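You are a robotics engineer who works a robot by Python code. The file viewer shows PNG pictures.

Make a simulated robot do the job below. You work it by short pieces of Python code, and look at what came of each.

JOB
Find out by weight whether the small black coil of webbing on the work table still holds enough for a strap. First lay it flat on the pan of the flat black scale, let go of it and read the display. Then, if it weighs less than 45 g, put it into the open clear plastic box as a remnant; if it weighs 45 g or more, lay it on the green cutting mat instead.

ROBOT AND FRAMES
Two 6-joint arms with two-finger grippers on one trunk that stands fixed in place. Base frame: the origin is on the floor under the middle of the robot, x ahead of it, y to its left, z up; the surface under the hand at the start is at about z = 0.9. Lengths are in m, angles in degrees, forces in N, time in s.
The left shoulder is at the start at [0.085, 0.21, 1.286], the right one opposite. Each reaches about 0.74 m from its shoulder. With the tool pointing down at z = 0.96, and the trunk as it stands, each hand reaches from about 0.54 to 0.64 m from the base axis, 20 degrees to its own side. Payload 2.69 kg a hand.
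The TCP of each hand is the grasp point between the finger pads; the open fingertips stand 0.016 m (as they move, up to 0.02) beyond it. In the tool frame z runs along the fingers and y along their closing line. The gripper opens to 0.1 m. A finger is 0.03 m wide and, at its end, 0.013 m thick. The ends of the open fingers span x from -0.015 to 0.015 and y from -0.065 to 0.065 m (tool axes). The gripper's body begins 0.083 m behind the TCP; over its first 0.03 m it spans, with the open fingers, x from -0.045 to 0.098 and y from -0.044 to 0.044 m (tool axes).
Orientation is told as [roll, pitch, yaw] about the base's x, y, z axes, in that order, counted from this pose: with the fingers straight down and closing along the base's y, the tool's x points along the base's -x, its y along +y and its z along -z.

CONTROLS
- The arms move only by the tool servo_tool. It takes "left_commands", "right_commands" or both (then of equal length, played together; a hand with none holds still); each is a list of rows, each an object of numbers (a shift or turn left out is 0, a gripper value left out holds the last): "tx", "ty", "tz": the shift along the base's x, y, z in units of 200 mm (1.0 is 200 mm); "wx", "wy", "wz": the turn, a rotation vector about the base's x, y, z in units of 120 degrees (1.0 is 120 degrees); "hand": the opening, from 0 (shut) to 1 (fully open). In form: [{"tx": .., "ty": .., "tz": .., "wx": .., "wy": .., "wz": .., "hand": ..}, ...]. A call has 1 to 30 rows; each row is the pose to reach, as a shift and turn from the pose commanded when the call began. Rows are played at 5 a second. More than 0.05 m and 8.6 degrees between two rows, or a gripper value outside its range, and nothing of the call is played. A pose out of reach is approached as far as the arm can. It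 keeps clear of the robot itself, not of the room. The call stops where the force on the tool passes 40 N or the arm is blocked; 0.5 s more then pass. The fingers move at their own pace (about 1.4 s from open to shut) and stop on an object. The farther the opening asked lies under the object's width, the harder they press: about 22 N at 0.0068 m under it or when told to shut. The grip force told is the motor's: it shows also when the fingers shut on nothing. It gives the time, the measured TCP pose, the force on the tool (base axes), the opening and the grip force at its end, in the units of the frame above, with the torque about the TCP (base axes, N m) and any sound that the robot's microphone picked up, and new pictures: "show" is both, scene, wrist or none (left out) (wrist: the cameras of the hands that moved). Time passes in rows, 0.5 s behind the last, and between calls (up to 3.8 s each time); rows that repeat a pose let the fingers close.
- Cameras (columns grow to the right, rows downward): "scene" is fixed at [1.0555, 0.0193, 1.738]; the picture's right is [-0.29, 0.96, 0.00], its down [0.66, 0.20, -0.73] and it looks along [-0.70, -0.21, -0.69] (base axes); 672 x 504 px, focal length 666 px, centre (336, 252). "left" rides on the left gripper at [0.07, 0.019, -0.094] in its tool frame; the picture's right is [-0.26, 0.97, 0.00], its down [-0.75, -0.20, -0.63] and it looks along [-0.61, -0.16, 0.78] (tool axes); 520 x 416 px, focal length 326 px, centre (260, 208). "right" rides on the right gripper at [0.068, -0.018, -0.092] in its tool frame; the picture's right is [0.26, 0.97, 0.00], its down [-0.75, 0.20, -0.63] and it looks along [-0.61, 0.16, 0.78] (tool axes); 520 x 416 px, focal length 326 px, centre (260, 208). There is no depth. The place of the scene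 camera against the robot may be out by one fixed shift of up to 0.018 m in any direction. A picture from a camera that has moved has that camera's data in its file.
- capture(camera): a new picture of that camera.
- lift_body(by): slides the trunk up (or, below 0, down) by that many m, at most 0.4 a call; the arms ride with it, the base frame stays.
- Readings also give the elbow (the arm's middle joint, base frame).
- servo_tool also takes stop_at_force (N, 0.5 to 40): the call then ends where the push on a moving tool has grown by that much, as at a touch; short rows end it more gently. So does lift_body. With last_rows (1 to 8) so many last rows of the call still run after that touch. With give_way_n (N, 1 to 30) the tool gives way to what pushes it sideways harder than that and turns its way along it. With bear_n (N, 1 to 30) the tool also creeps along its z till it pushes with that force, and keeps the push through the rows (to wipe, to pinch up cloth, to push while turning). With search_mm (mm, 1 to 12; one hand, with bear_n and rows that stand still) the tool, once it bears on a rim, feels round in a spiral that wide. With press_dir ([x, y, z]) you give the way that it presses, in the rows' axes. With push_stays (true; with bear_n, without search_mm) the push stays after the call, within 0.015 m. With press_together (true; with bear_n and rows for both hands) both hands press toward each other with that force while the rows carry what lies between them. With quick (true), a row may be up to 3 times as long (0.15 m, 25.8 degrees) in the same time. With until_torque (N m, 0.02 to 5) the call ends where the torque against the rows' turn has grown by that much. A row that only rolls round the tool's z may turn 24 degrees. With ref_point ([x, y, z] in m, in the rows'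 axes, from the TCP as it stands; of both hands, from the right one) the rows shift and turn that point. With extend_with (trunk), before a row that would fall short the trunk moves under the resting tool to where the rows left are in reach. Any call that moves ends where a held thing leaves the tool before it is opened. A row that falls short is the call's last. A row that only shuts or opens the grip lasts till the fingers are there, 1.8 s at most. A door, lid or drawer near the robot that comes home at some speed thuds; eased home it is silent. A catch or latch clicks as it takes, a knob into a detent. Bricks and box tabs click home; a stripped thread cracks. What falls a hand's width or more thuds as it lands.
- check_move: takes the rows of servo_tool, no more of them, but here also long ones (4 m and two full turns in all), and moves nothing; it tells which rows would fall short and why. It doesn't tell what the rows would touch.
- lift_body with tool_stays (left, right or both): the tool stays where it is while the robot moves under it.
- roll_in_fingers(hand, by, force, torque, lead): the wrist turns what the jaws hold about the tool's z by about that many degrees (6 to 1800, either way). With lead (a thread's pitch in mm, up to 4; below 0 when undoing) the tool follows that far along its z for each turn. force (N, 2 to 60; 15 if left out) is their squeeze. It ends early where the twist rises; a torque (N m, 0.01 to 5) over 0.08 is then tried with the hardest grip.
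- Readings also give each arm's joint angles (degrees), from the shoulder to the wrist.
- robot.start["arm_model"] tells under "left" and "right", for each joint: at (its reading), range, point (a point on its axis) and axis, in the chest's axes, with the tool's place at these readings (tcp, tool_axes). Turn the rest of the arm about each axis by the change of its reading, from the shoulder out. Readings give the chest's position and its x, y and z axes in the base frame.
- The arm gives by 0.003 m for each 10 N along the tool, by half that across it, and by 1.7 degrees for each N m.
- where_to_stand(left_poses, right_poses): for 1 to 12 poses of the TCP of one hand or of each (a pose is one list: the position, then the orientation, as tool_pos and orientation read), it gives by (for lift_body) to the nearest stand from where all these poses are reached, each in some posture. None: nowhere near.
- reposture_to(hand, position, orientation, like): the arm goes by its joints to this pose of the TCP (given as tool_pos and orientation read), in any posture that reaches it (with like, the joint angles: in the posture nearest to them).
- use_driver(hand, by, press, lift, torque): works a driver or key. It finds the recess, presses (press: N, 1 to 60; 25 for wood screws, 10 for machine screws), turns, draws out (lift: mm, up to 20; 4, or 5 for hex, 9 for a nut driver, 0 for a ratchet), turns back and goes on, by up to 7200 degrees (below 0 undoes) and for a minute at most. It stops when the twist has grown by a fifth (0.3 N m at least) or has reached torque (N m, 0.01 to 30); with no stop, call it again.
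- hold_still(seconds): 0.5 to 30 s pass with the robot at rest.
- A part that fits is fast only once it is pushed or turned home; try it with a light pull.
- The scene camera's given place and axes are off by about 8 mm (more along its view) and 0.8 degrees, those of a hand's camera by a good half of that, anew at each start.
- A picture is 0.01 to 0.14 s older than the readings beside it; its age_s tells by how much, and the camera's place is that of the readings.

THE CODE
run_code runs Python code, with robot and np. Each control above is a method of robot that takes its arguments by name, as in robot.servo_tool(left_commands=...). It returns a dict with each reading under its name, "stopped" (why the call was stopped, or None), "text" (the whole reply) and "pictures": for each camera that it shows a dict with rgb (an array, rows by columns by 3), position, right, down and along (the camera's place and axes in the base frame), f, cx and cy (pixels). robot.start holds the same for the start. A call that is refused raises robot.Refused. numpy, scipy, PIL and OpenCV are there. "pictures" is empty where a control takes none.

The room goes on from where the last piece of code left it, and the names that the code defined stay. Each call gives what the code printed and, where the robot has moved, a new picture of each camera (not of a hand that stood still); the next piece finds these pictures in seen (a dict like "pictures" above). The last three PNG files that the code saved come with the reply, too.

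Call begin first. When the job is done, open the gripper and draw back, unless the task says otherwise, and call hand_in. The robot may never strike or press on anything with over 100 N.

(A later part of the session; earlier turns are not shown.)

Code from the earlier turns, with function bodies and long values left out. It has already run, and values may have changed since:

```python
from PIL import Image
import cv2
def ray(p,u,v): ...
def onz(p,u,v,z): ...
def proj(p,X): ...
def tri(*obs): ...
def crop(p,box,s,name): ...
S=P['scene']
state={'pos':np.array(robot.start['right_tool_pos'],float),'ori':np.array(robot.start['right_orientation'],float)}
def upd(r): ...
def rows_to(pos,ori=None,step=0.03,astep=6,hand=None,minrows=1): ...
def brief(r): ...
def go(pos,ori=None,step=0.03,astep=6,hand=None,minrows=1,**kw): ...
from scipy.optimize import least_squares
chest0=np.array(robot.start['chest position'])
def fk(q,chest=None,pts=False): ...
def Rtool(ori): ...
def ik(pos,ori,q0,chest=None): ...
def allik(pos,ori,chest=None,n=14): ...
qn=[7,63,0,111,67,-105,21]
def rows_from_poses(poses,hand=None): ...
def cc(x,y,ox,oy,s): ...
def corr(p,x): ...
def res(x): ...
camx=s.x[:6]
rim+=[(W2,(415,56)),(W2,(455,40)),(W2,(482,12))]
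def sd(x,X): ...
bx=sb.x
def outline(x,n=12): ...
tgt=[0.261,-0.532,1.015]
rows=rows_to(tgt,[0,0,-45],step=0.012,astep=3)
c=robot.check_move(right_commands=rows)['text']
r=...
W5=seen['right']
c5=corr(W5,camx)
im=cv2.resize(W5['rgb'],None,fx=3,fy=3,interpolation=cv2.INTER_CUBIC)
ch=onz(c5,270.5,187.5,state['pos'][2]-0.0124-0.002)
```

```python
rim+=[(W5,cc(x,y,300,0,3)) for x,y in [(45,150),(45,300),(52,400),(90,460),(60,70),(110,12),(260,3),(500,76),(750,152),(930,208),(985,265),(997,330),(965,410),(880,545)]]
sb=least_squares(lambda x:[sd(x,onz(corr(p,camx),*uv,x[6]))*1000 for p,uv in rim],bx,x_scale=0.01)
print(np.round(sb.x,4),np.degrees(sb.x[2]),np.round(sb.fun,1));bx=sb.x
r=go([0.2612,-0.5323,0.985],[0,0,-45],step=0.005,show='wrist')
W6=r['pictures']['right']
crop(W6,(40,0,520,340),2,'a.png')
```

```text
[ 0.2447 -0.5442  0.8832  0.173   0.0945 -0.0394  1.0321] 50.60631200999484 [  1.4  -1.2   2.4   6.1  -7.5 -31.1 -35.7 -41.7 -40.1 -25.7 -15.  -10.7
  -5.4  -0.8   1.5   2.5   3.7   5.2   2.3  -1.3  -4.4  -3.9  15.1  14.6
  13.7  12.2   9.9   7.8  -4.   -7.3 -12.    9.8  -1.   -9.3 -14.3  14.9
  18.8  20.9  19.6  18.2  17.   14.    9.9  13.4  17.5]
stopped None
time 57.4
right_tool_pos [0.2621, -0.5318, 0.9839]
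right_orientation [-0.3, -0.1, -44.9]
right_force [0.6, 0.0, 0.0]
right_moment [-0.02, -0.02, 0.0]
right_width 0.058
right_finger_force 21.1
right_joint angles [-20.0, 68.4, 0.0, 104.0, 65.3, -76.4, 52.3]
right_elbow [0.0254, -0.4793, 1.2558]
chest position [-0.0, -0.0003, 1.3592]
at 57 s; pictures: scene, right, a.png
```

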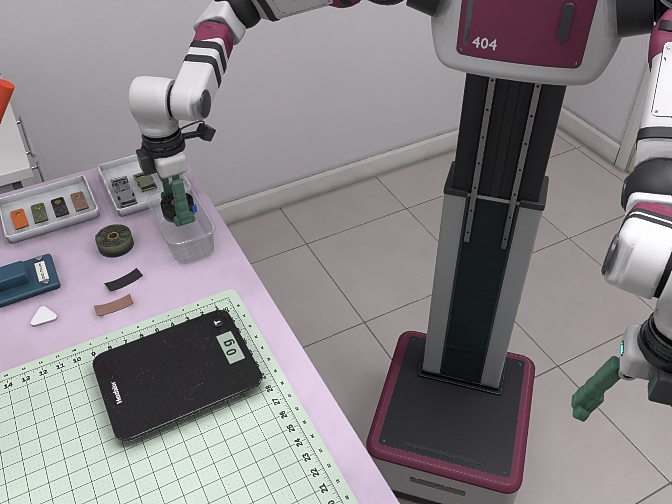

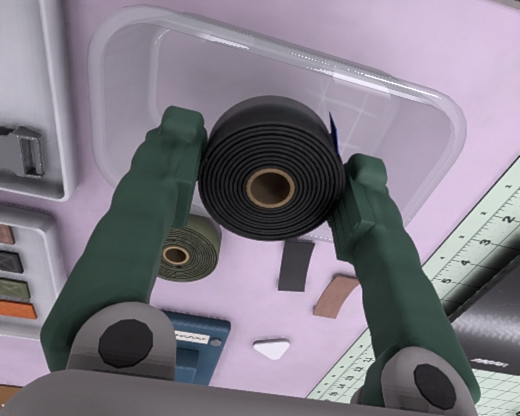

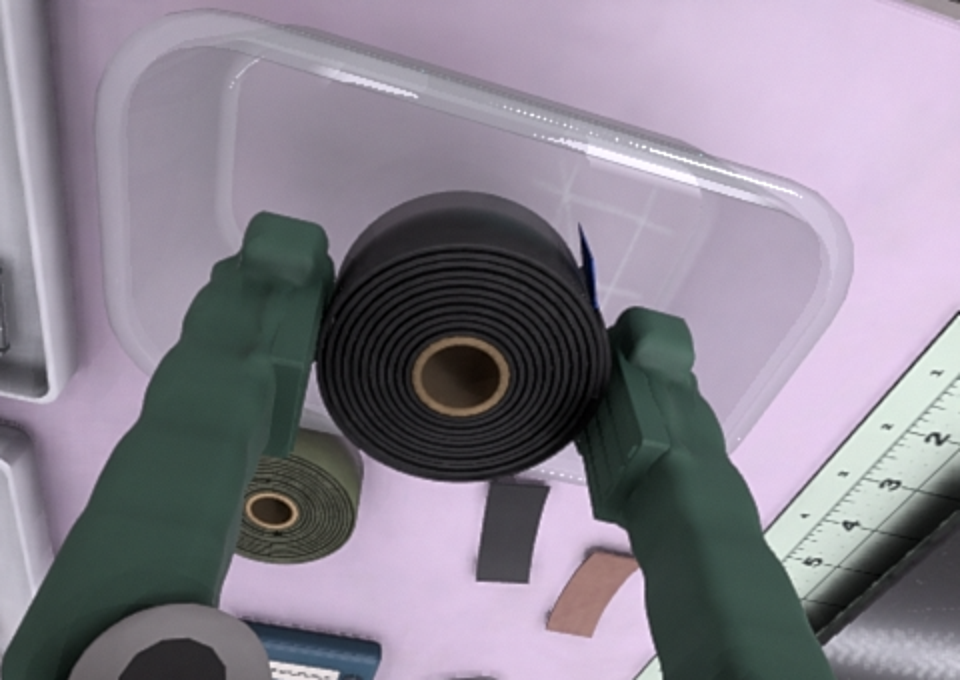

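```python
rim=rim[:-14]
rim+=[(W5,cc(x,y,100,0,3)) for x,y in [(45,150),(45,300),(52,400),(90,460),(60,70),(110,12),(260,3),(500,76),(750,152),(930,208),(985,265),(997,330),(965,410),(880,545)]]
rim+=[(W6,cc(x,y,40,0,2)) for x,y in [(97,110),(100,250),(110,330),(145,378),(130,35),(200,9),(270,22),(790,180),(845,222),(852,270),(810,345),(735,450),(310,428),(545,479),(580,487)]]
sb=least_squares(lambda x:[sd(x,onz(corr(p,camx),*uv,x[6]))*1000 for p,uv in rim],[0.261,-0.532,0.78,0.164,0.09,0.025,0.945],x_scale=0.01)
print(np.round(sb.x,4),np.degrees(sb.x[2]),np.round(sb.fun,1));bx=sb.x
c6=corr(W6,camx)
ch=onz(c6,270.5,187.5,state['pos'][2]-0.0144);print(ch)
n=np.array([np.sin(bx[2]),-np.cos(bx[2])])
for nm,uv in (('near',(500,94)),('far',(310,428)),('far',(560,483))):
    print(nm,(onz(c6,*cc(*uv,40,0,2),bx[6])-ch)[:2]@n)
im=cv2.resize(W6['rgb'],None,fx=2,fy=2,interpolation=cv2.INTER_CUBIC)
cv2.polylines(im,[np.int32([proj(c6,X)*2 for X in outline(bx)])],True,(255,0,0),1)
for z,col in ((bx[6],(0,255,0)),(0.889,(0,0,255))):
    cv2.polylines(im,[np.int32([proj(c6,[ch[0]+0.0295*np.cos(t),ch[1]+0.0295*np.sin(t),z])*2 for t in np.linspace(0,6.283,40)])],True,col,1)
Image.fromarray(im).crop((80,0,1040,680)).save('a.png')
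```

```text
[ 0.2606 -0.5311  0.7856  0.1643  0.091   0.0265  0.9425] 45.01425593571638 [-0.7 -0.5 -0.3 -1.4 -2.1 -0.9 -1.2  1.   1.9  0.5  0.   0.2  0.7  0.3
 -0.3 -0.4 -0.   0.   0.3  0.1  0.1 -0.5 -0.6 -0.6 -0.6 -0.4 -0.5 -1.1
 -1.1 -2.9 -3.7 -0.2  0.2  0.7  1.1 -0.5 -0.4  0.4  0.6  0.8  0.8 -0.1
  0.3  0.7  1.3 -1.  -0.2  0.4  1.4  0.4  1.4  2.1  2.4  1.8  0.9 -0.8
  0.6  0.  -0.4 -0.3]
[ 0.25870065 -0.53013646  0.9695    ]
near -0.04540989202291408
far 0.04753325019486304
far 0.04739879689446581
at 57 s; pictures: a.png
```

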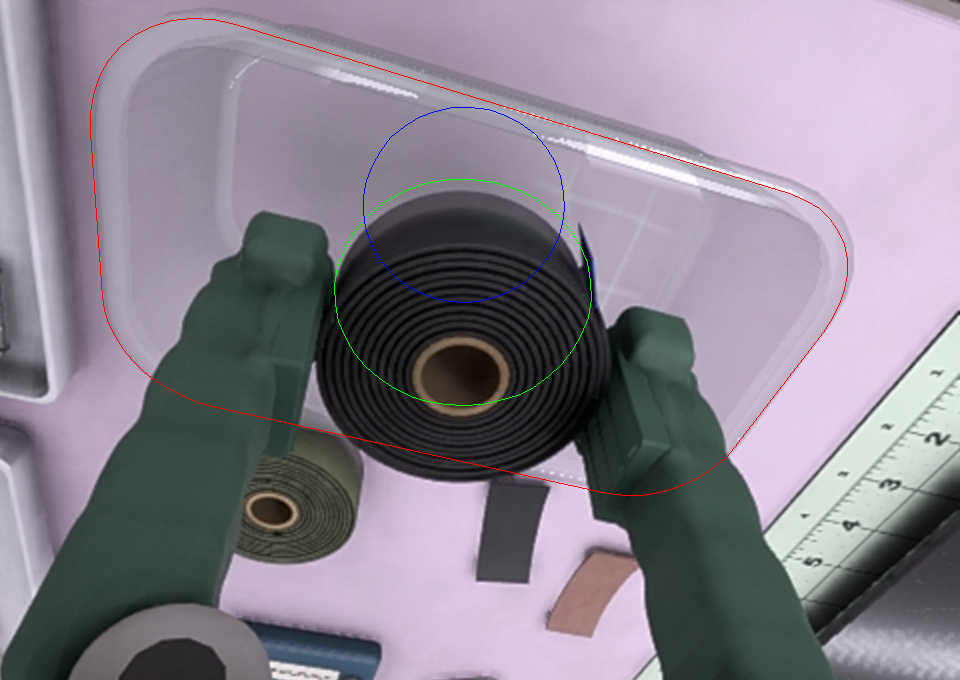

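```python
r=go([0.2625,-0.5328,0.945],[0,0,-45],step=0.003,stop_at_force=3.5,show='wrist')
```

```text
stopped None
time 60.3
right_tool_pos [0.2631, -0.5338, 0.945]
right_orientation [-0.3, -0.1, -44.9]
right_force [-0.2, 0.2, -0.2]
right_moment [0.02, 0.03, 0.03]
right_width 0.058
right_finger_force 21.2
right_joint angles [-15.4, 58.4, 0.0, 96.7, 57.5, -78.9, 46.1]
right_elbow [0.0319, -0.4561, 1.2094]
chest position [0.0001, -0.0003, 1.3592]
at 60 s; pictures: scene, right
```

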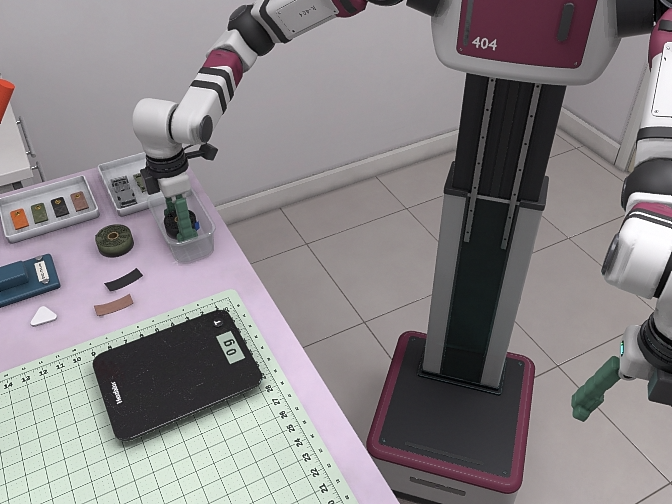

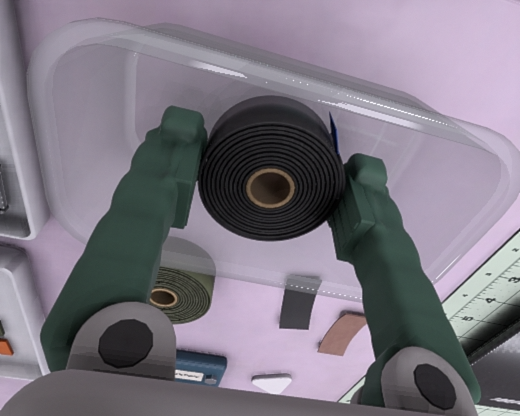

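```python
r=go([0.2622,-0.5328,0.918],[0,0,-45],step=0.001,stop_at_force=3,show='wrist')
```

```text
stopped stopped in row 21 (right hand): the force on the tool changed by as much as was asked; the commanded pose now lies on the row's line, as far along as the tool got
time 65.0
right_tool_pos [0.2639, -0.533, 0.928]
right_orientation [0.0, 0.3, -44.9]
right_force [-0.6, -0.3, 1.0]
right_moment [0.02, 0.03, -0.03]
right_width 0.058
right_finger_force 21.2
right_joint angles [-14.1, 55.2, 0.0, 93.5, 55.2, -78.7, 43.6]
right_elbow [0.0365, -0.4488, 1.1972]
chest position [0.0001, 0.0, 1.3591]
at 65 s; pictures: scene, right
```

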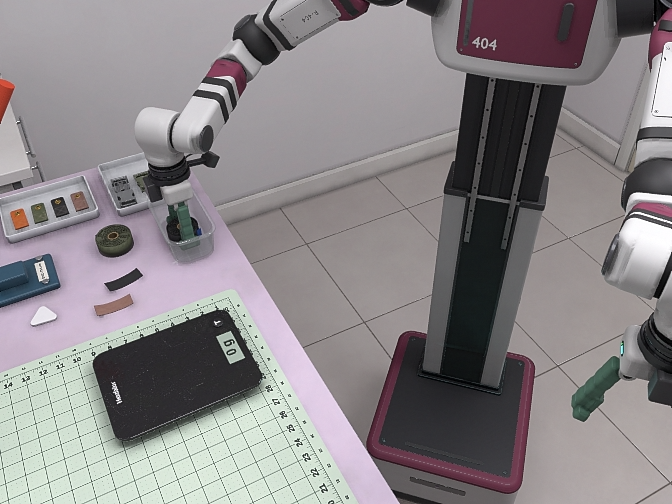

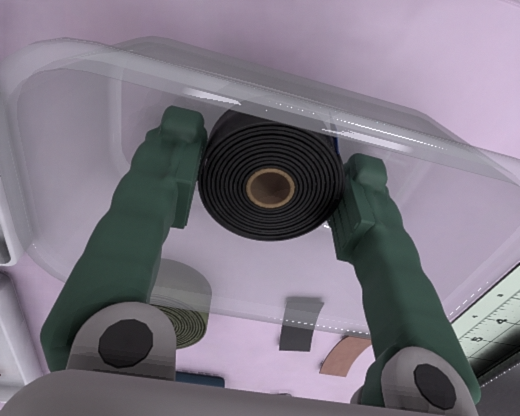

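```python
rows=[{'hand':h} for h in (0.56,0.62,0.68,0.73,0.73,0.73,0.73,0.73)]
r=robot.servo_tool(right_commands=rows,show='wrist');upd(r);brief(r)
Image.fromarray(r['pictures']['right']['rgb']).save('a.png')
r=go([0.2635,-0.533,0.95],[0,0,-45],step=0.004,stop_at_force=5)
if not r['stopped']: r=go([0.2635,-0.533,1.02],[0,0,-45],step=0.008)
```

```text
stopped None
time 67.6
right_tool_pos [0.2634, -0.533, 0.9276]
right_orientation [0.3, 0.0, -44.9]
right_force [-0.3, -0.2, -0.3]
right_moment [0.01, 0.02, -0.01]
right_width 0.0722
right_finger_force 0.1
right_joint angles [-14.3, 55.4, 0.0, 93.4, 55.6, -78.0, 43.4]
right_elbow [0.0402, -0.447, 1.1976]
chest position [-0.0001, -0.0002, 1.3592]
stopped None
time 69.3
right_tool_pos [0.2608, -0.5332, 0.9506]
right_orientation [0.0, 0.1, -45.3]
right_force [0.4, -0.1, -0.4]
right_moment [-0.03, 0.02, -0.02]
right_width 0.0722
right_finger_force 0.1
right_joint angles [-16.3, 60.1, 0.0, 97.8, 59.3, -78.3, 47.3]
right_elbow [0.0309, -0.4633, 1.2161]
chest position [-0.0, -0.0002, 1.3592]
stopped None
time 71.5
right_tool_pos [0.2652, -0.5311, 1.0197]
right_orientation [0.0, 0.0, -44.8]
right_force [-0.3, 0.6, 0.3]
right_moment [0.0, 0.04, 0.02]
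right_width 0.0722
right_finger_force 0.1
right_joint angles [-24.2, 79.4, 0.0, 108.3, 74.0, -71.0, 56.4]
right_elbow [0.0316, -0.4944, 1.3092]
chest position [-0.0, 0.0, 1.3592]
at 71 s; pictures: scene, right, a.png
```

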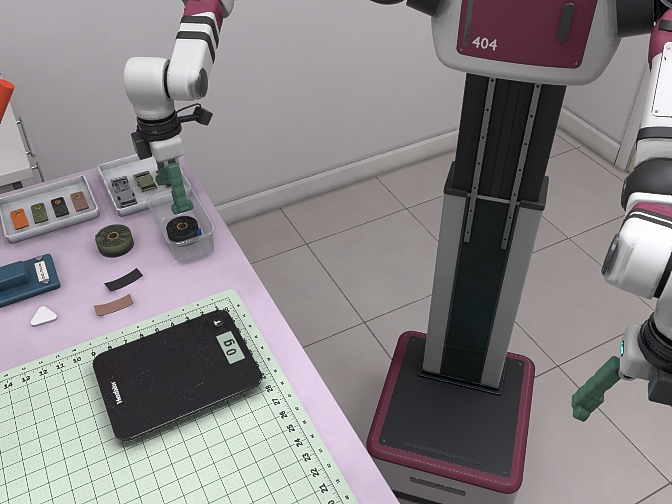

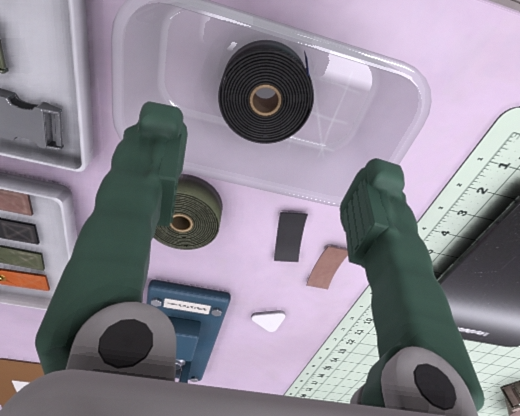

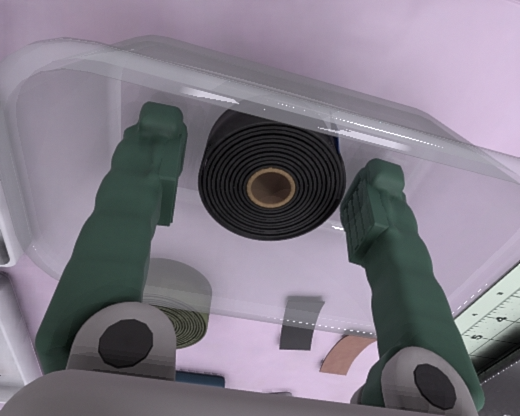

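```python
tgt=[0.35,-0.52,1.13]
c=robot.check_move(right_commands=rows_to(tgt,[0,0,-45],step=0.015,hand=1.0))['text'];print(c)
if 'short' not in c: r=go(tgt,[0,0,-45],step=0.015,hand=1.0)
r=robot.hold_still(seconds=2)
Sf=robot.capture(camera='scene')['pictures']['scene']
Image.fromarray(np.hstack([S['rgb'][130:460,0:300],Sf['rgb'][130:460,0:300]])).resize((1500,825),Image.BICUBIC).save('a.png')
```

```text
every row is in reach
stopped None
time 74.0
right_tool_pos [0.3495, -0.5231, 1.1307]
right_orientation [-0.1, 0.1, -45.3]
right_force [0.2, 0.3, 0.1]
right_moment [-0.01, 0.02, 0.01]
right_width 0.0997
right_finger_force 0.1
right_joint angles [1.4, 83.5, 0.0, 103.8, 84.0, -92.9, 59.4]
right_elbow [0.1, -0.4977, 1.3266]
chest position [0.0001, -0.0003, 1.3592]
at 76 s; pictures: scene, right, a.png
```

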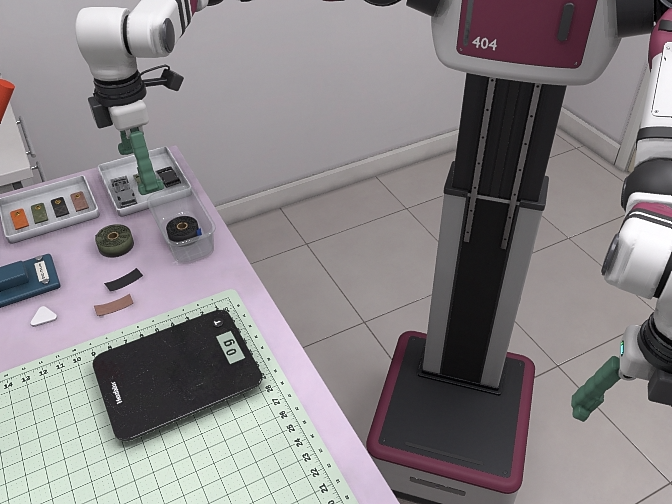

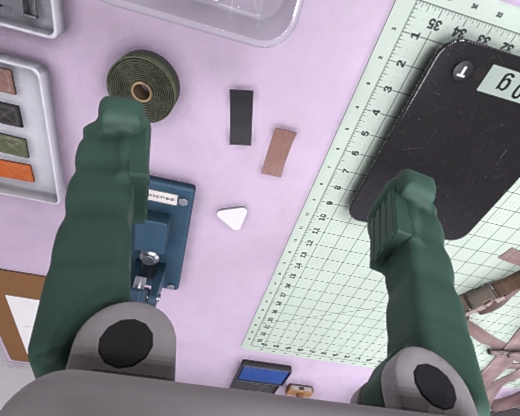

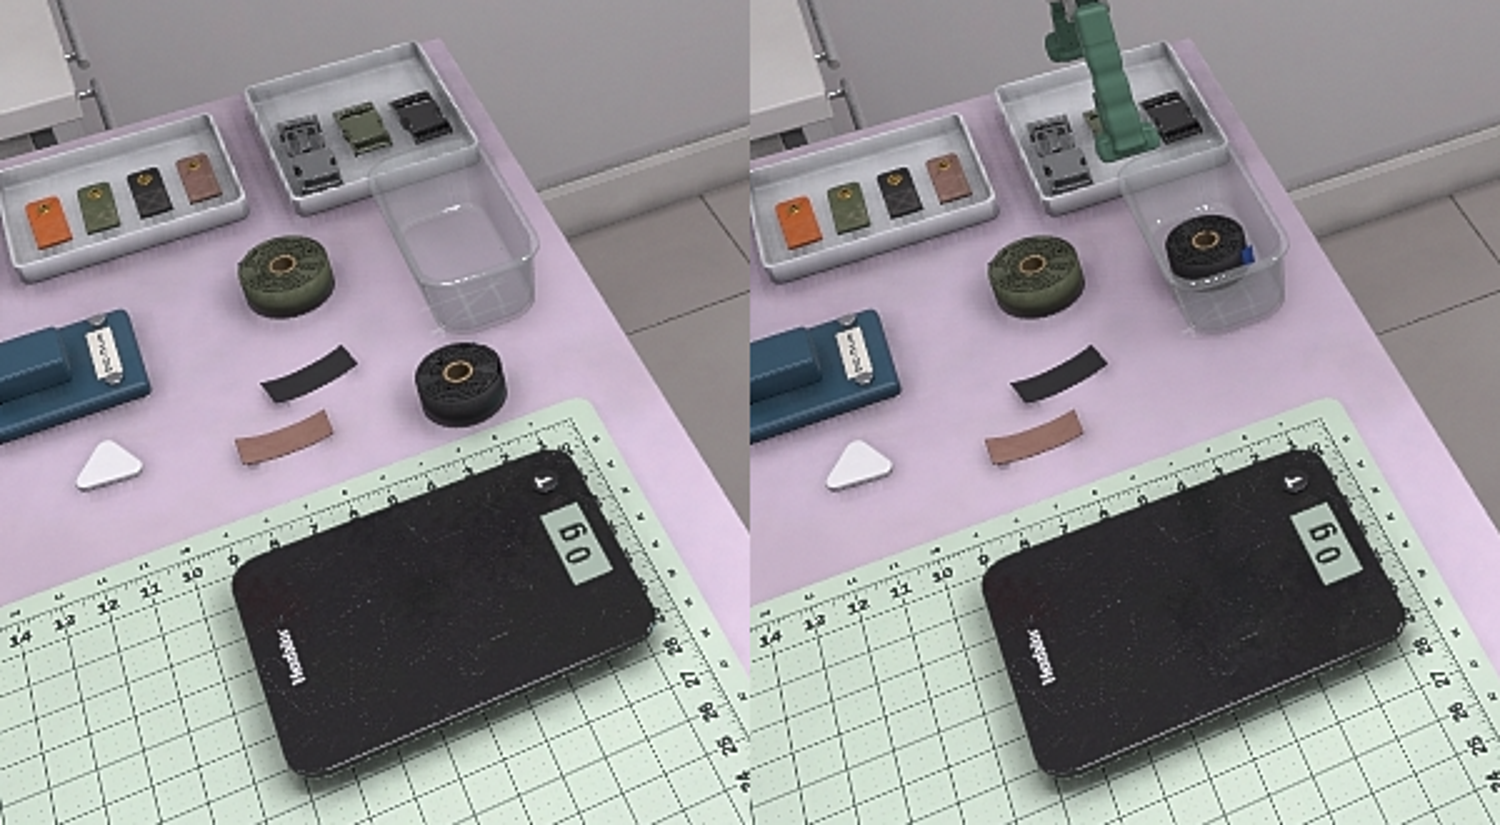

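Request:
hand_in()

```text
Handed in.
```

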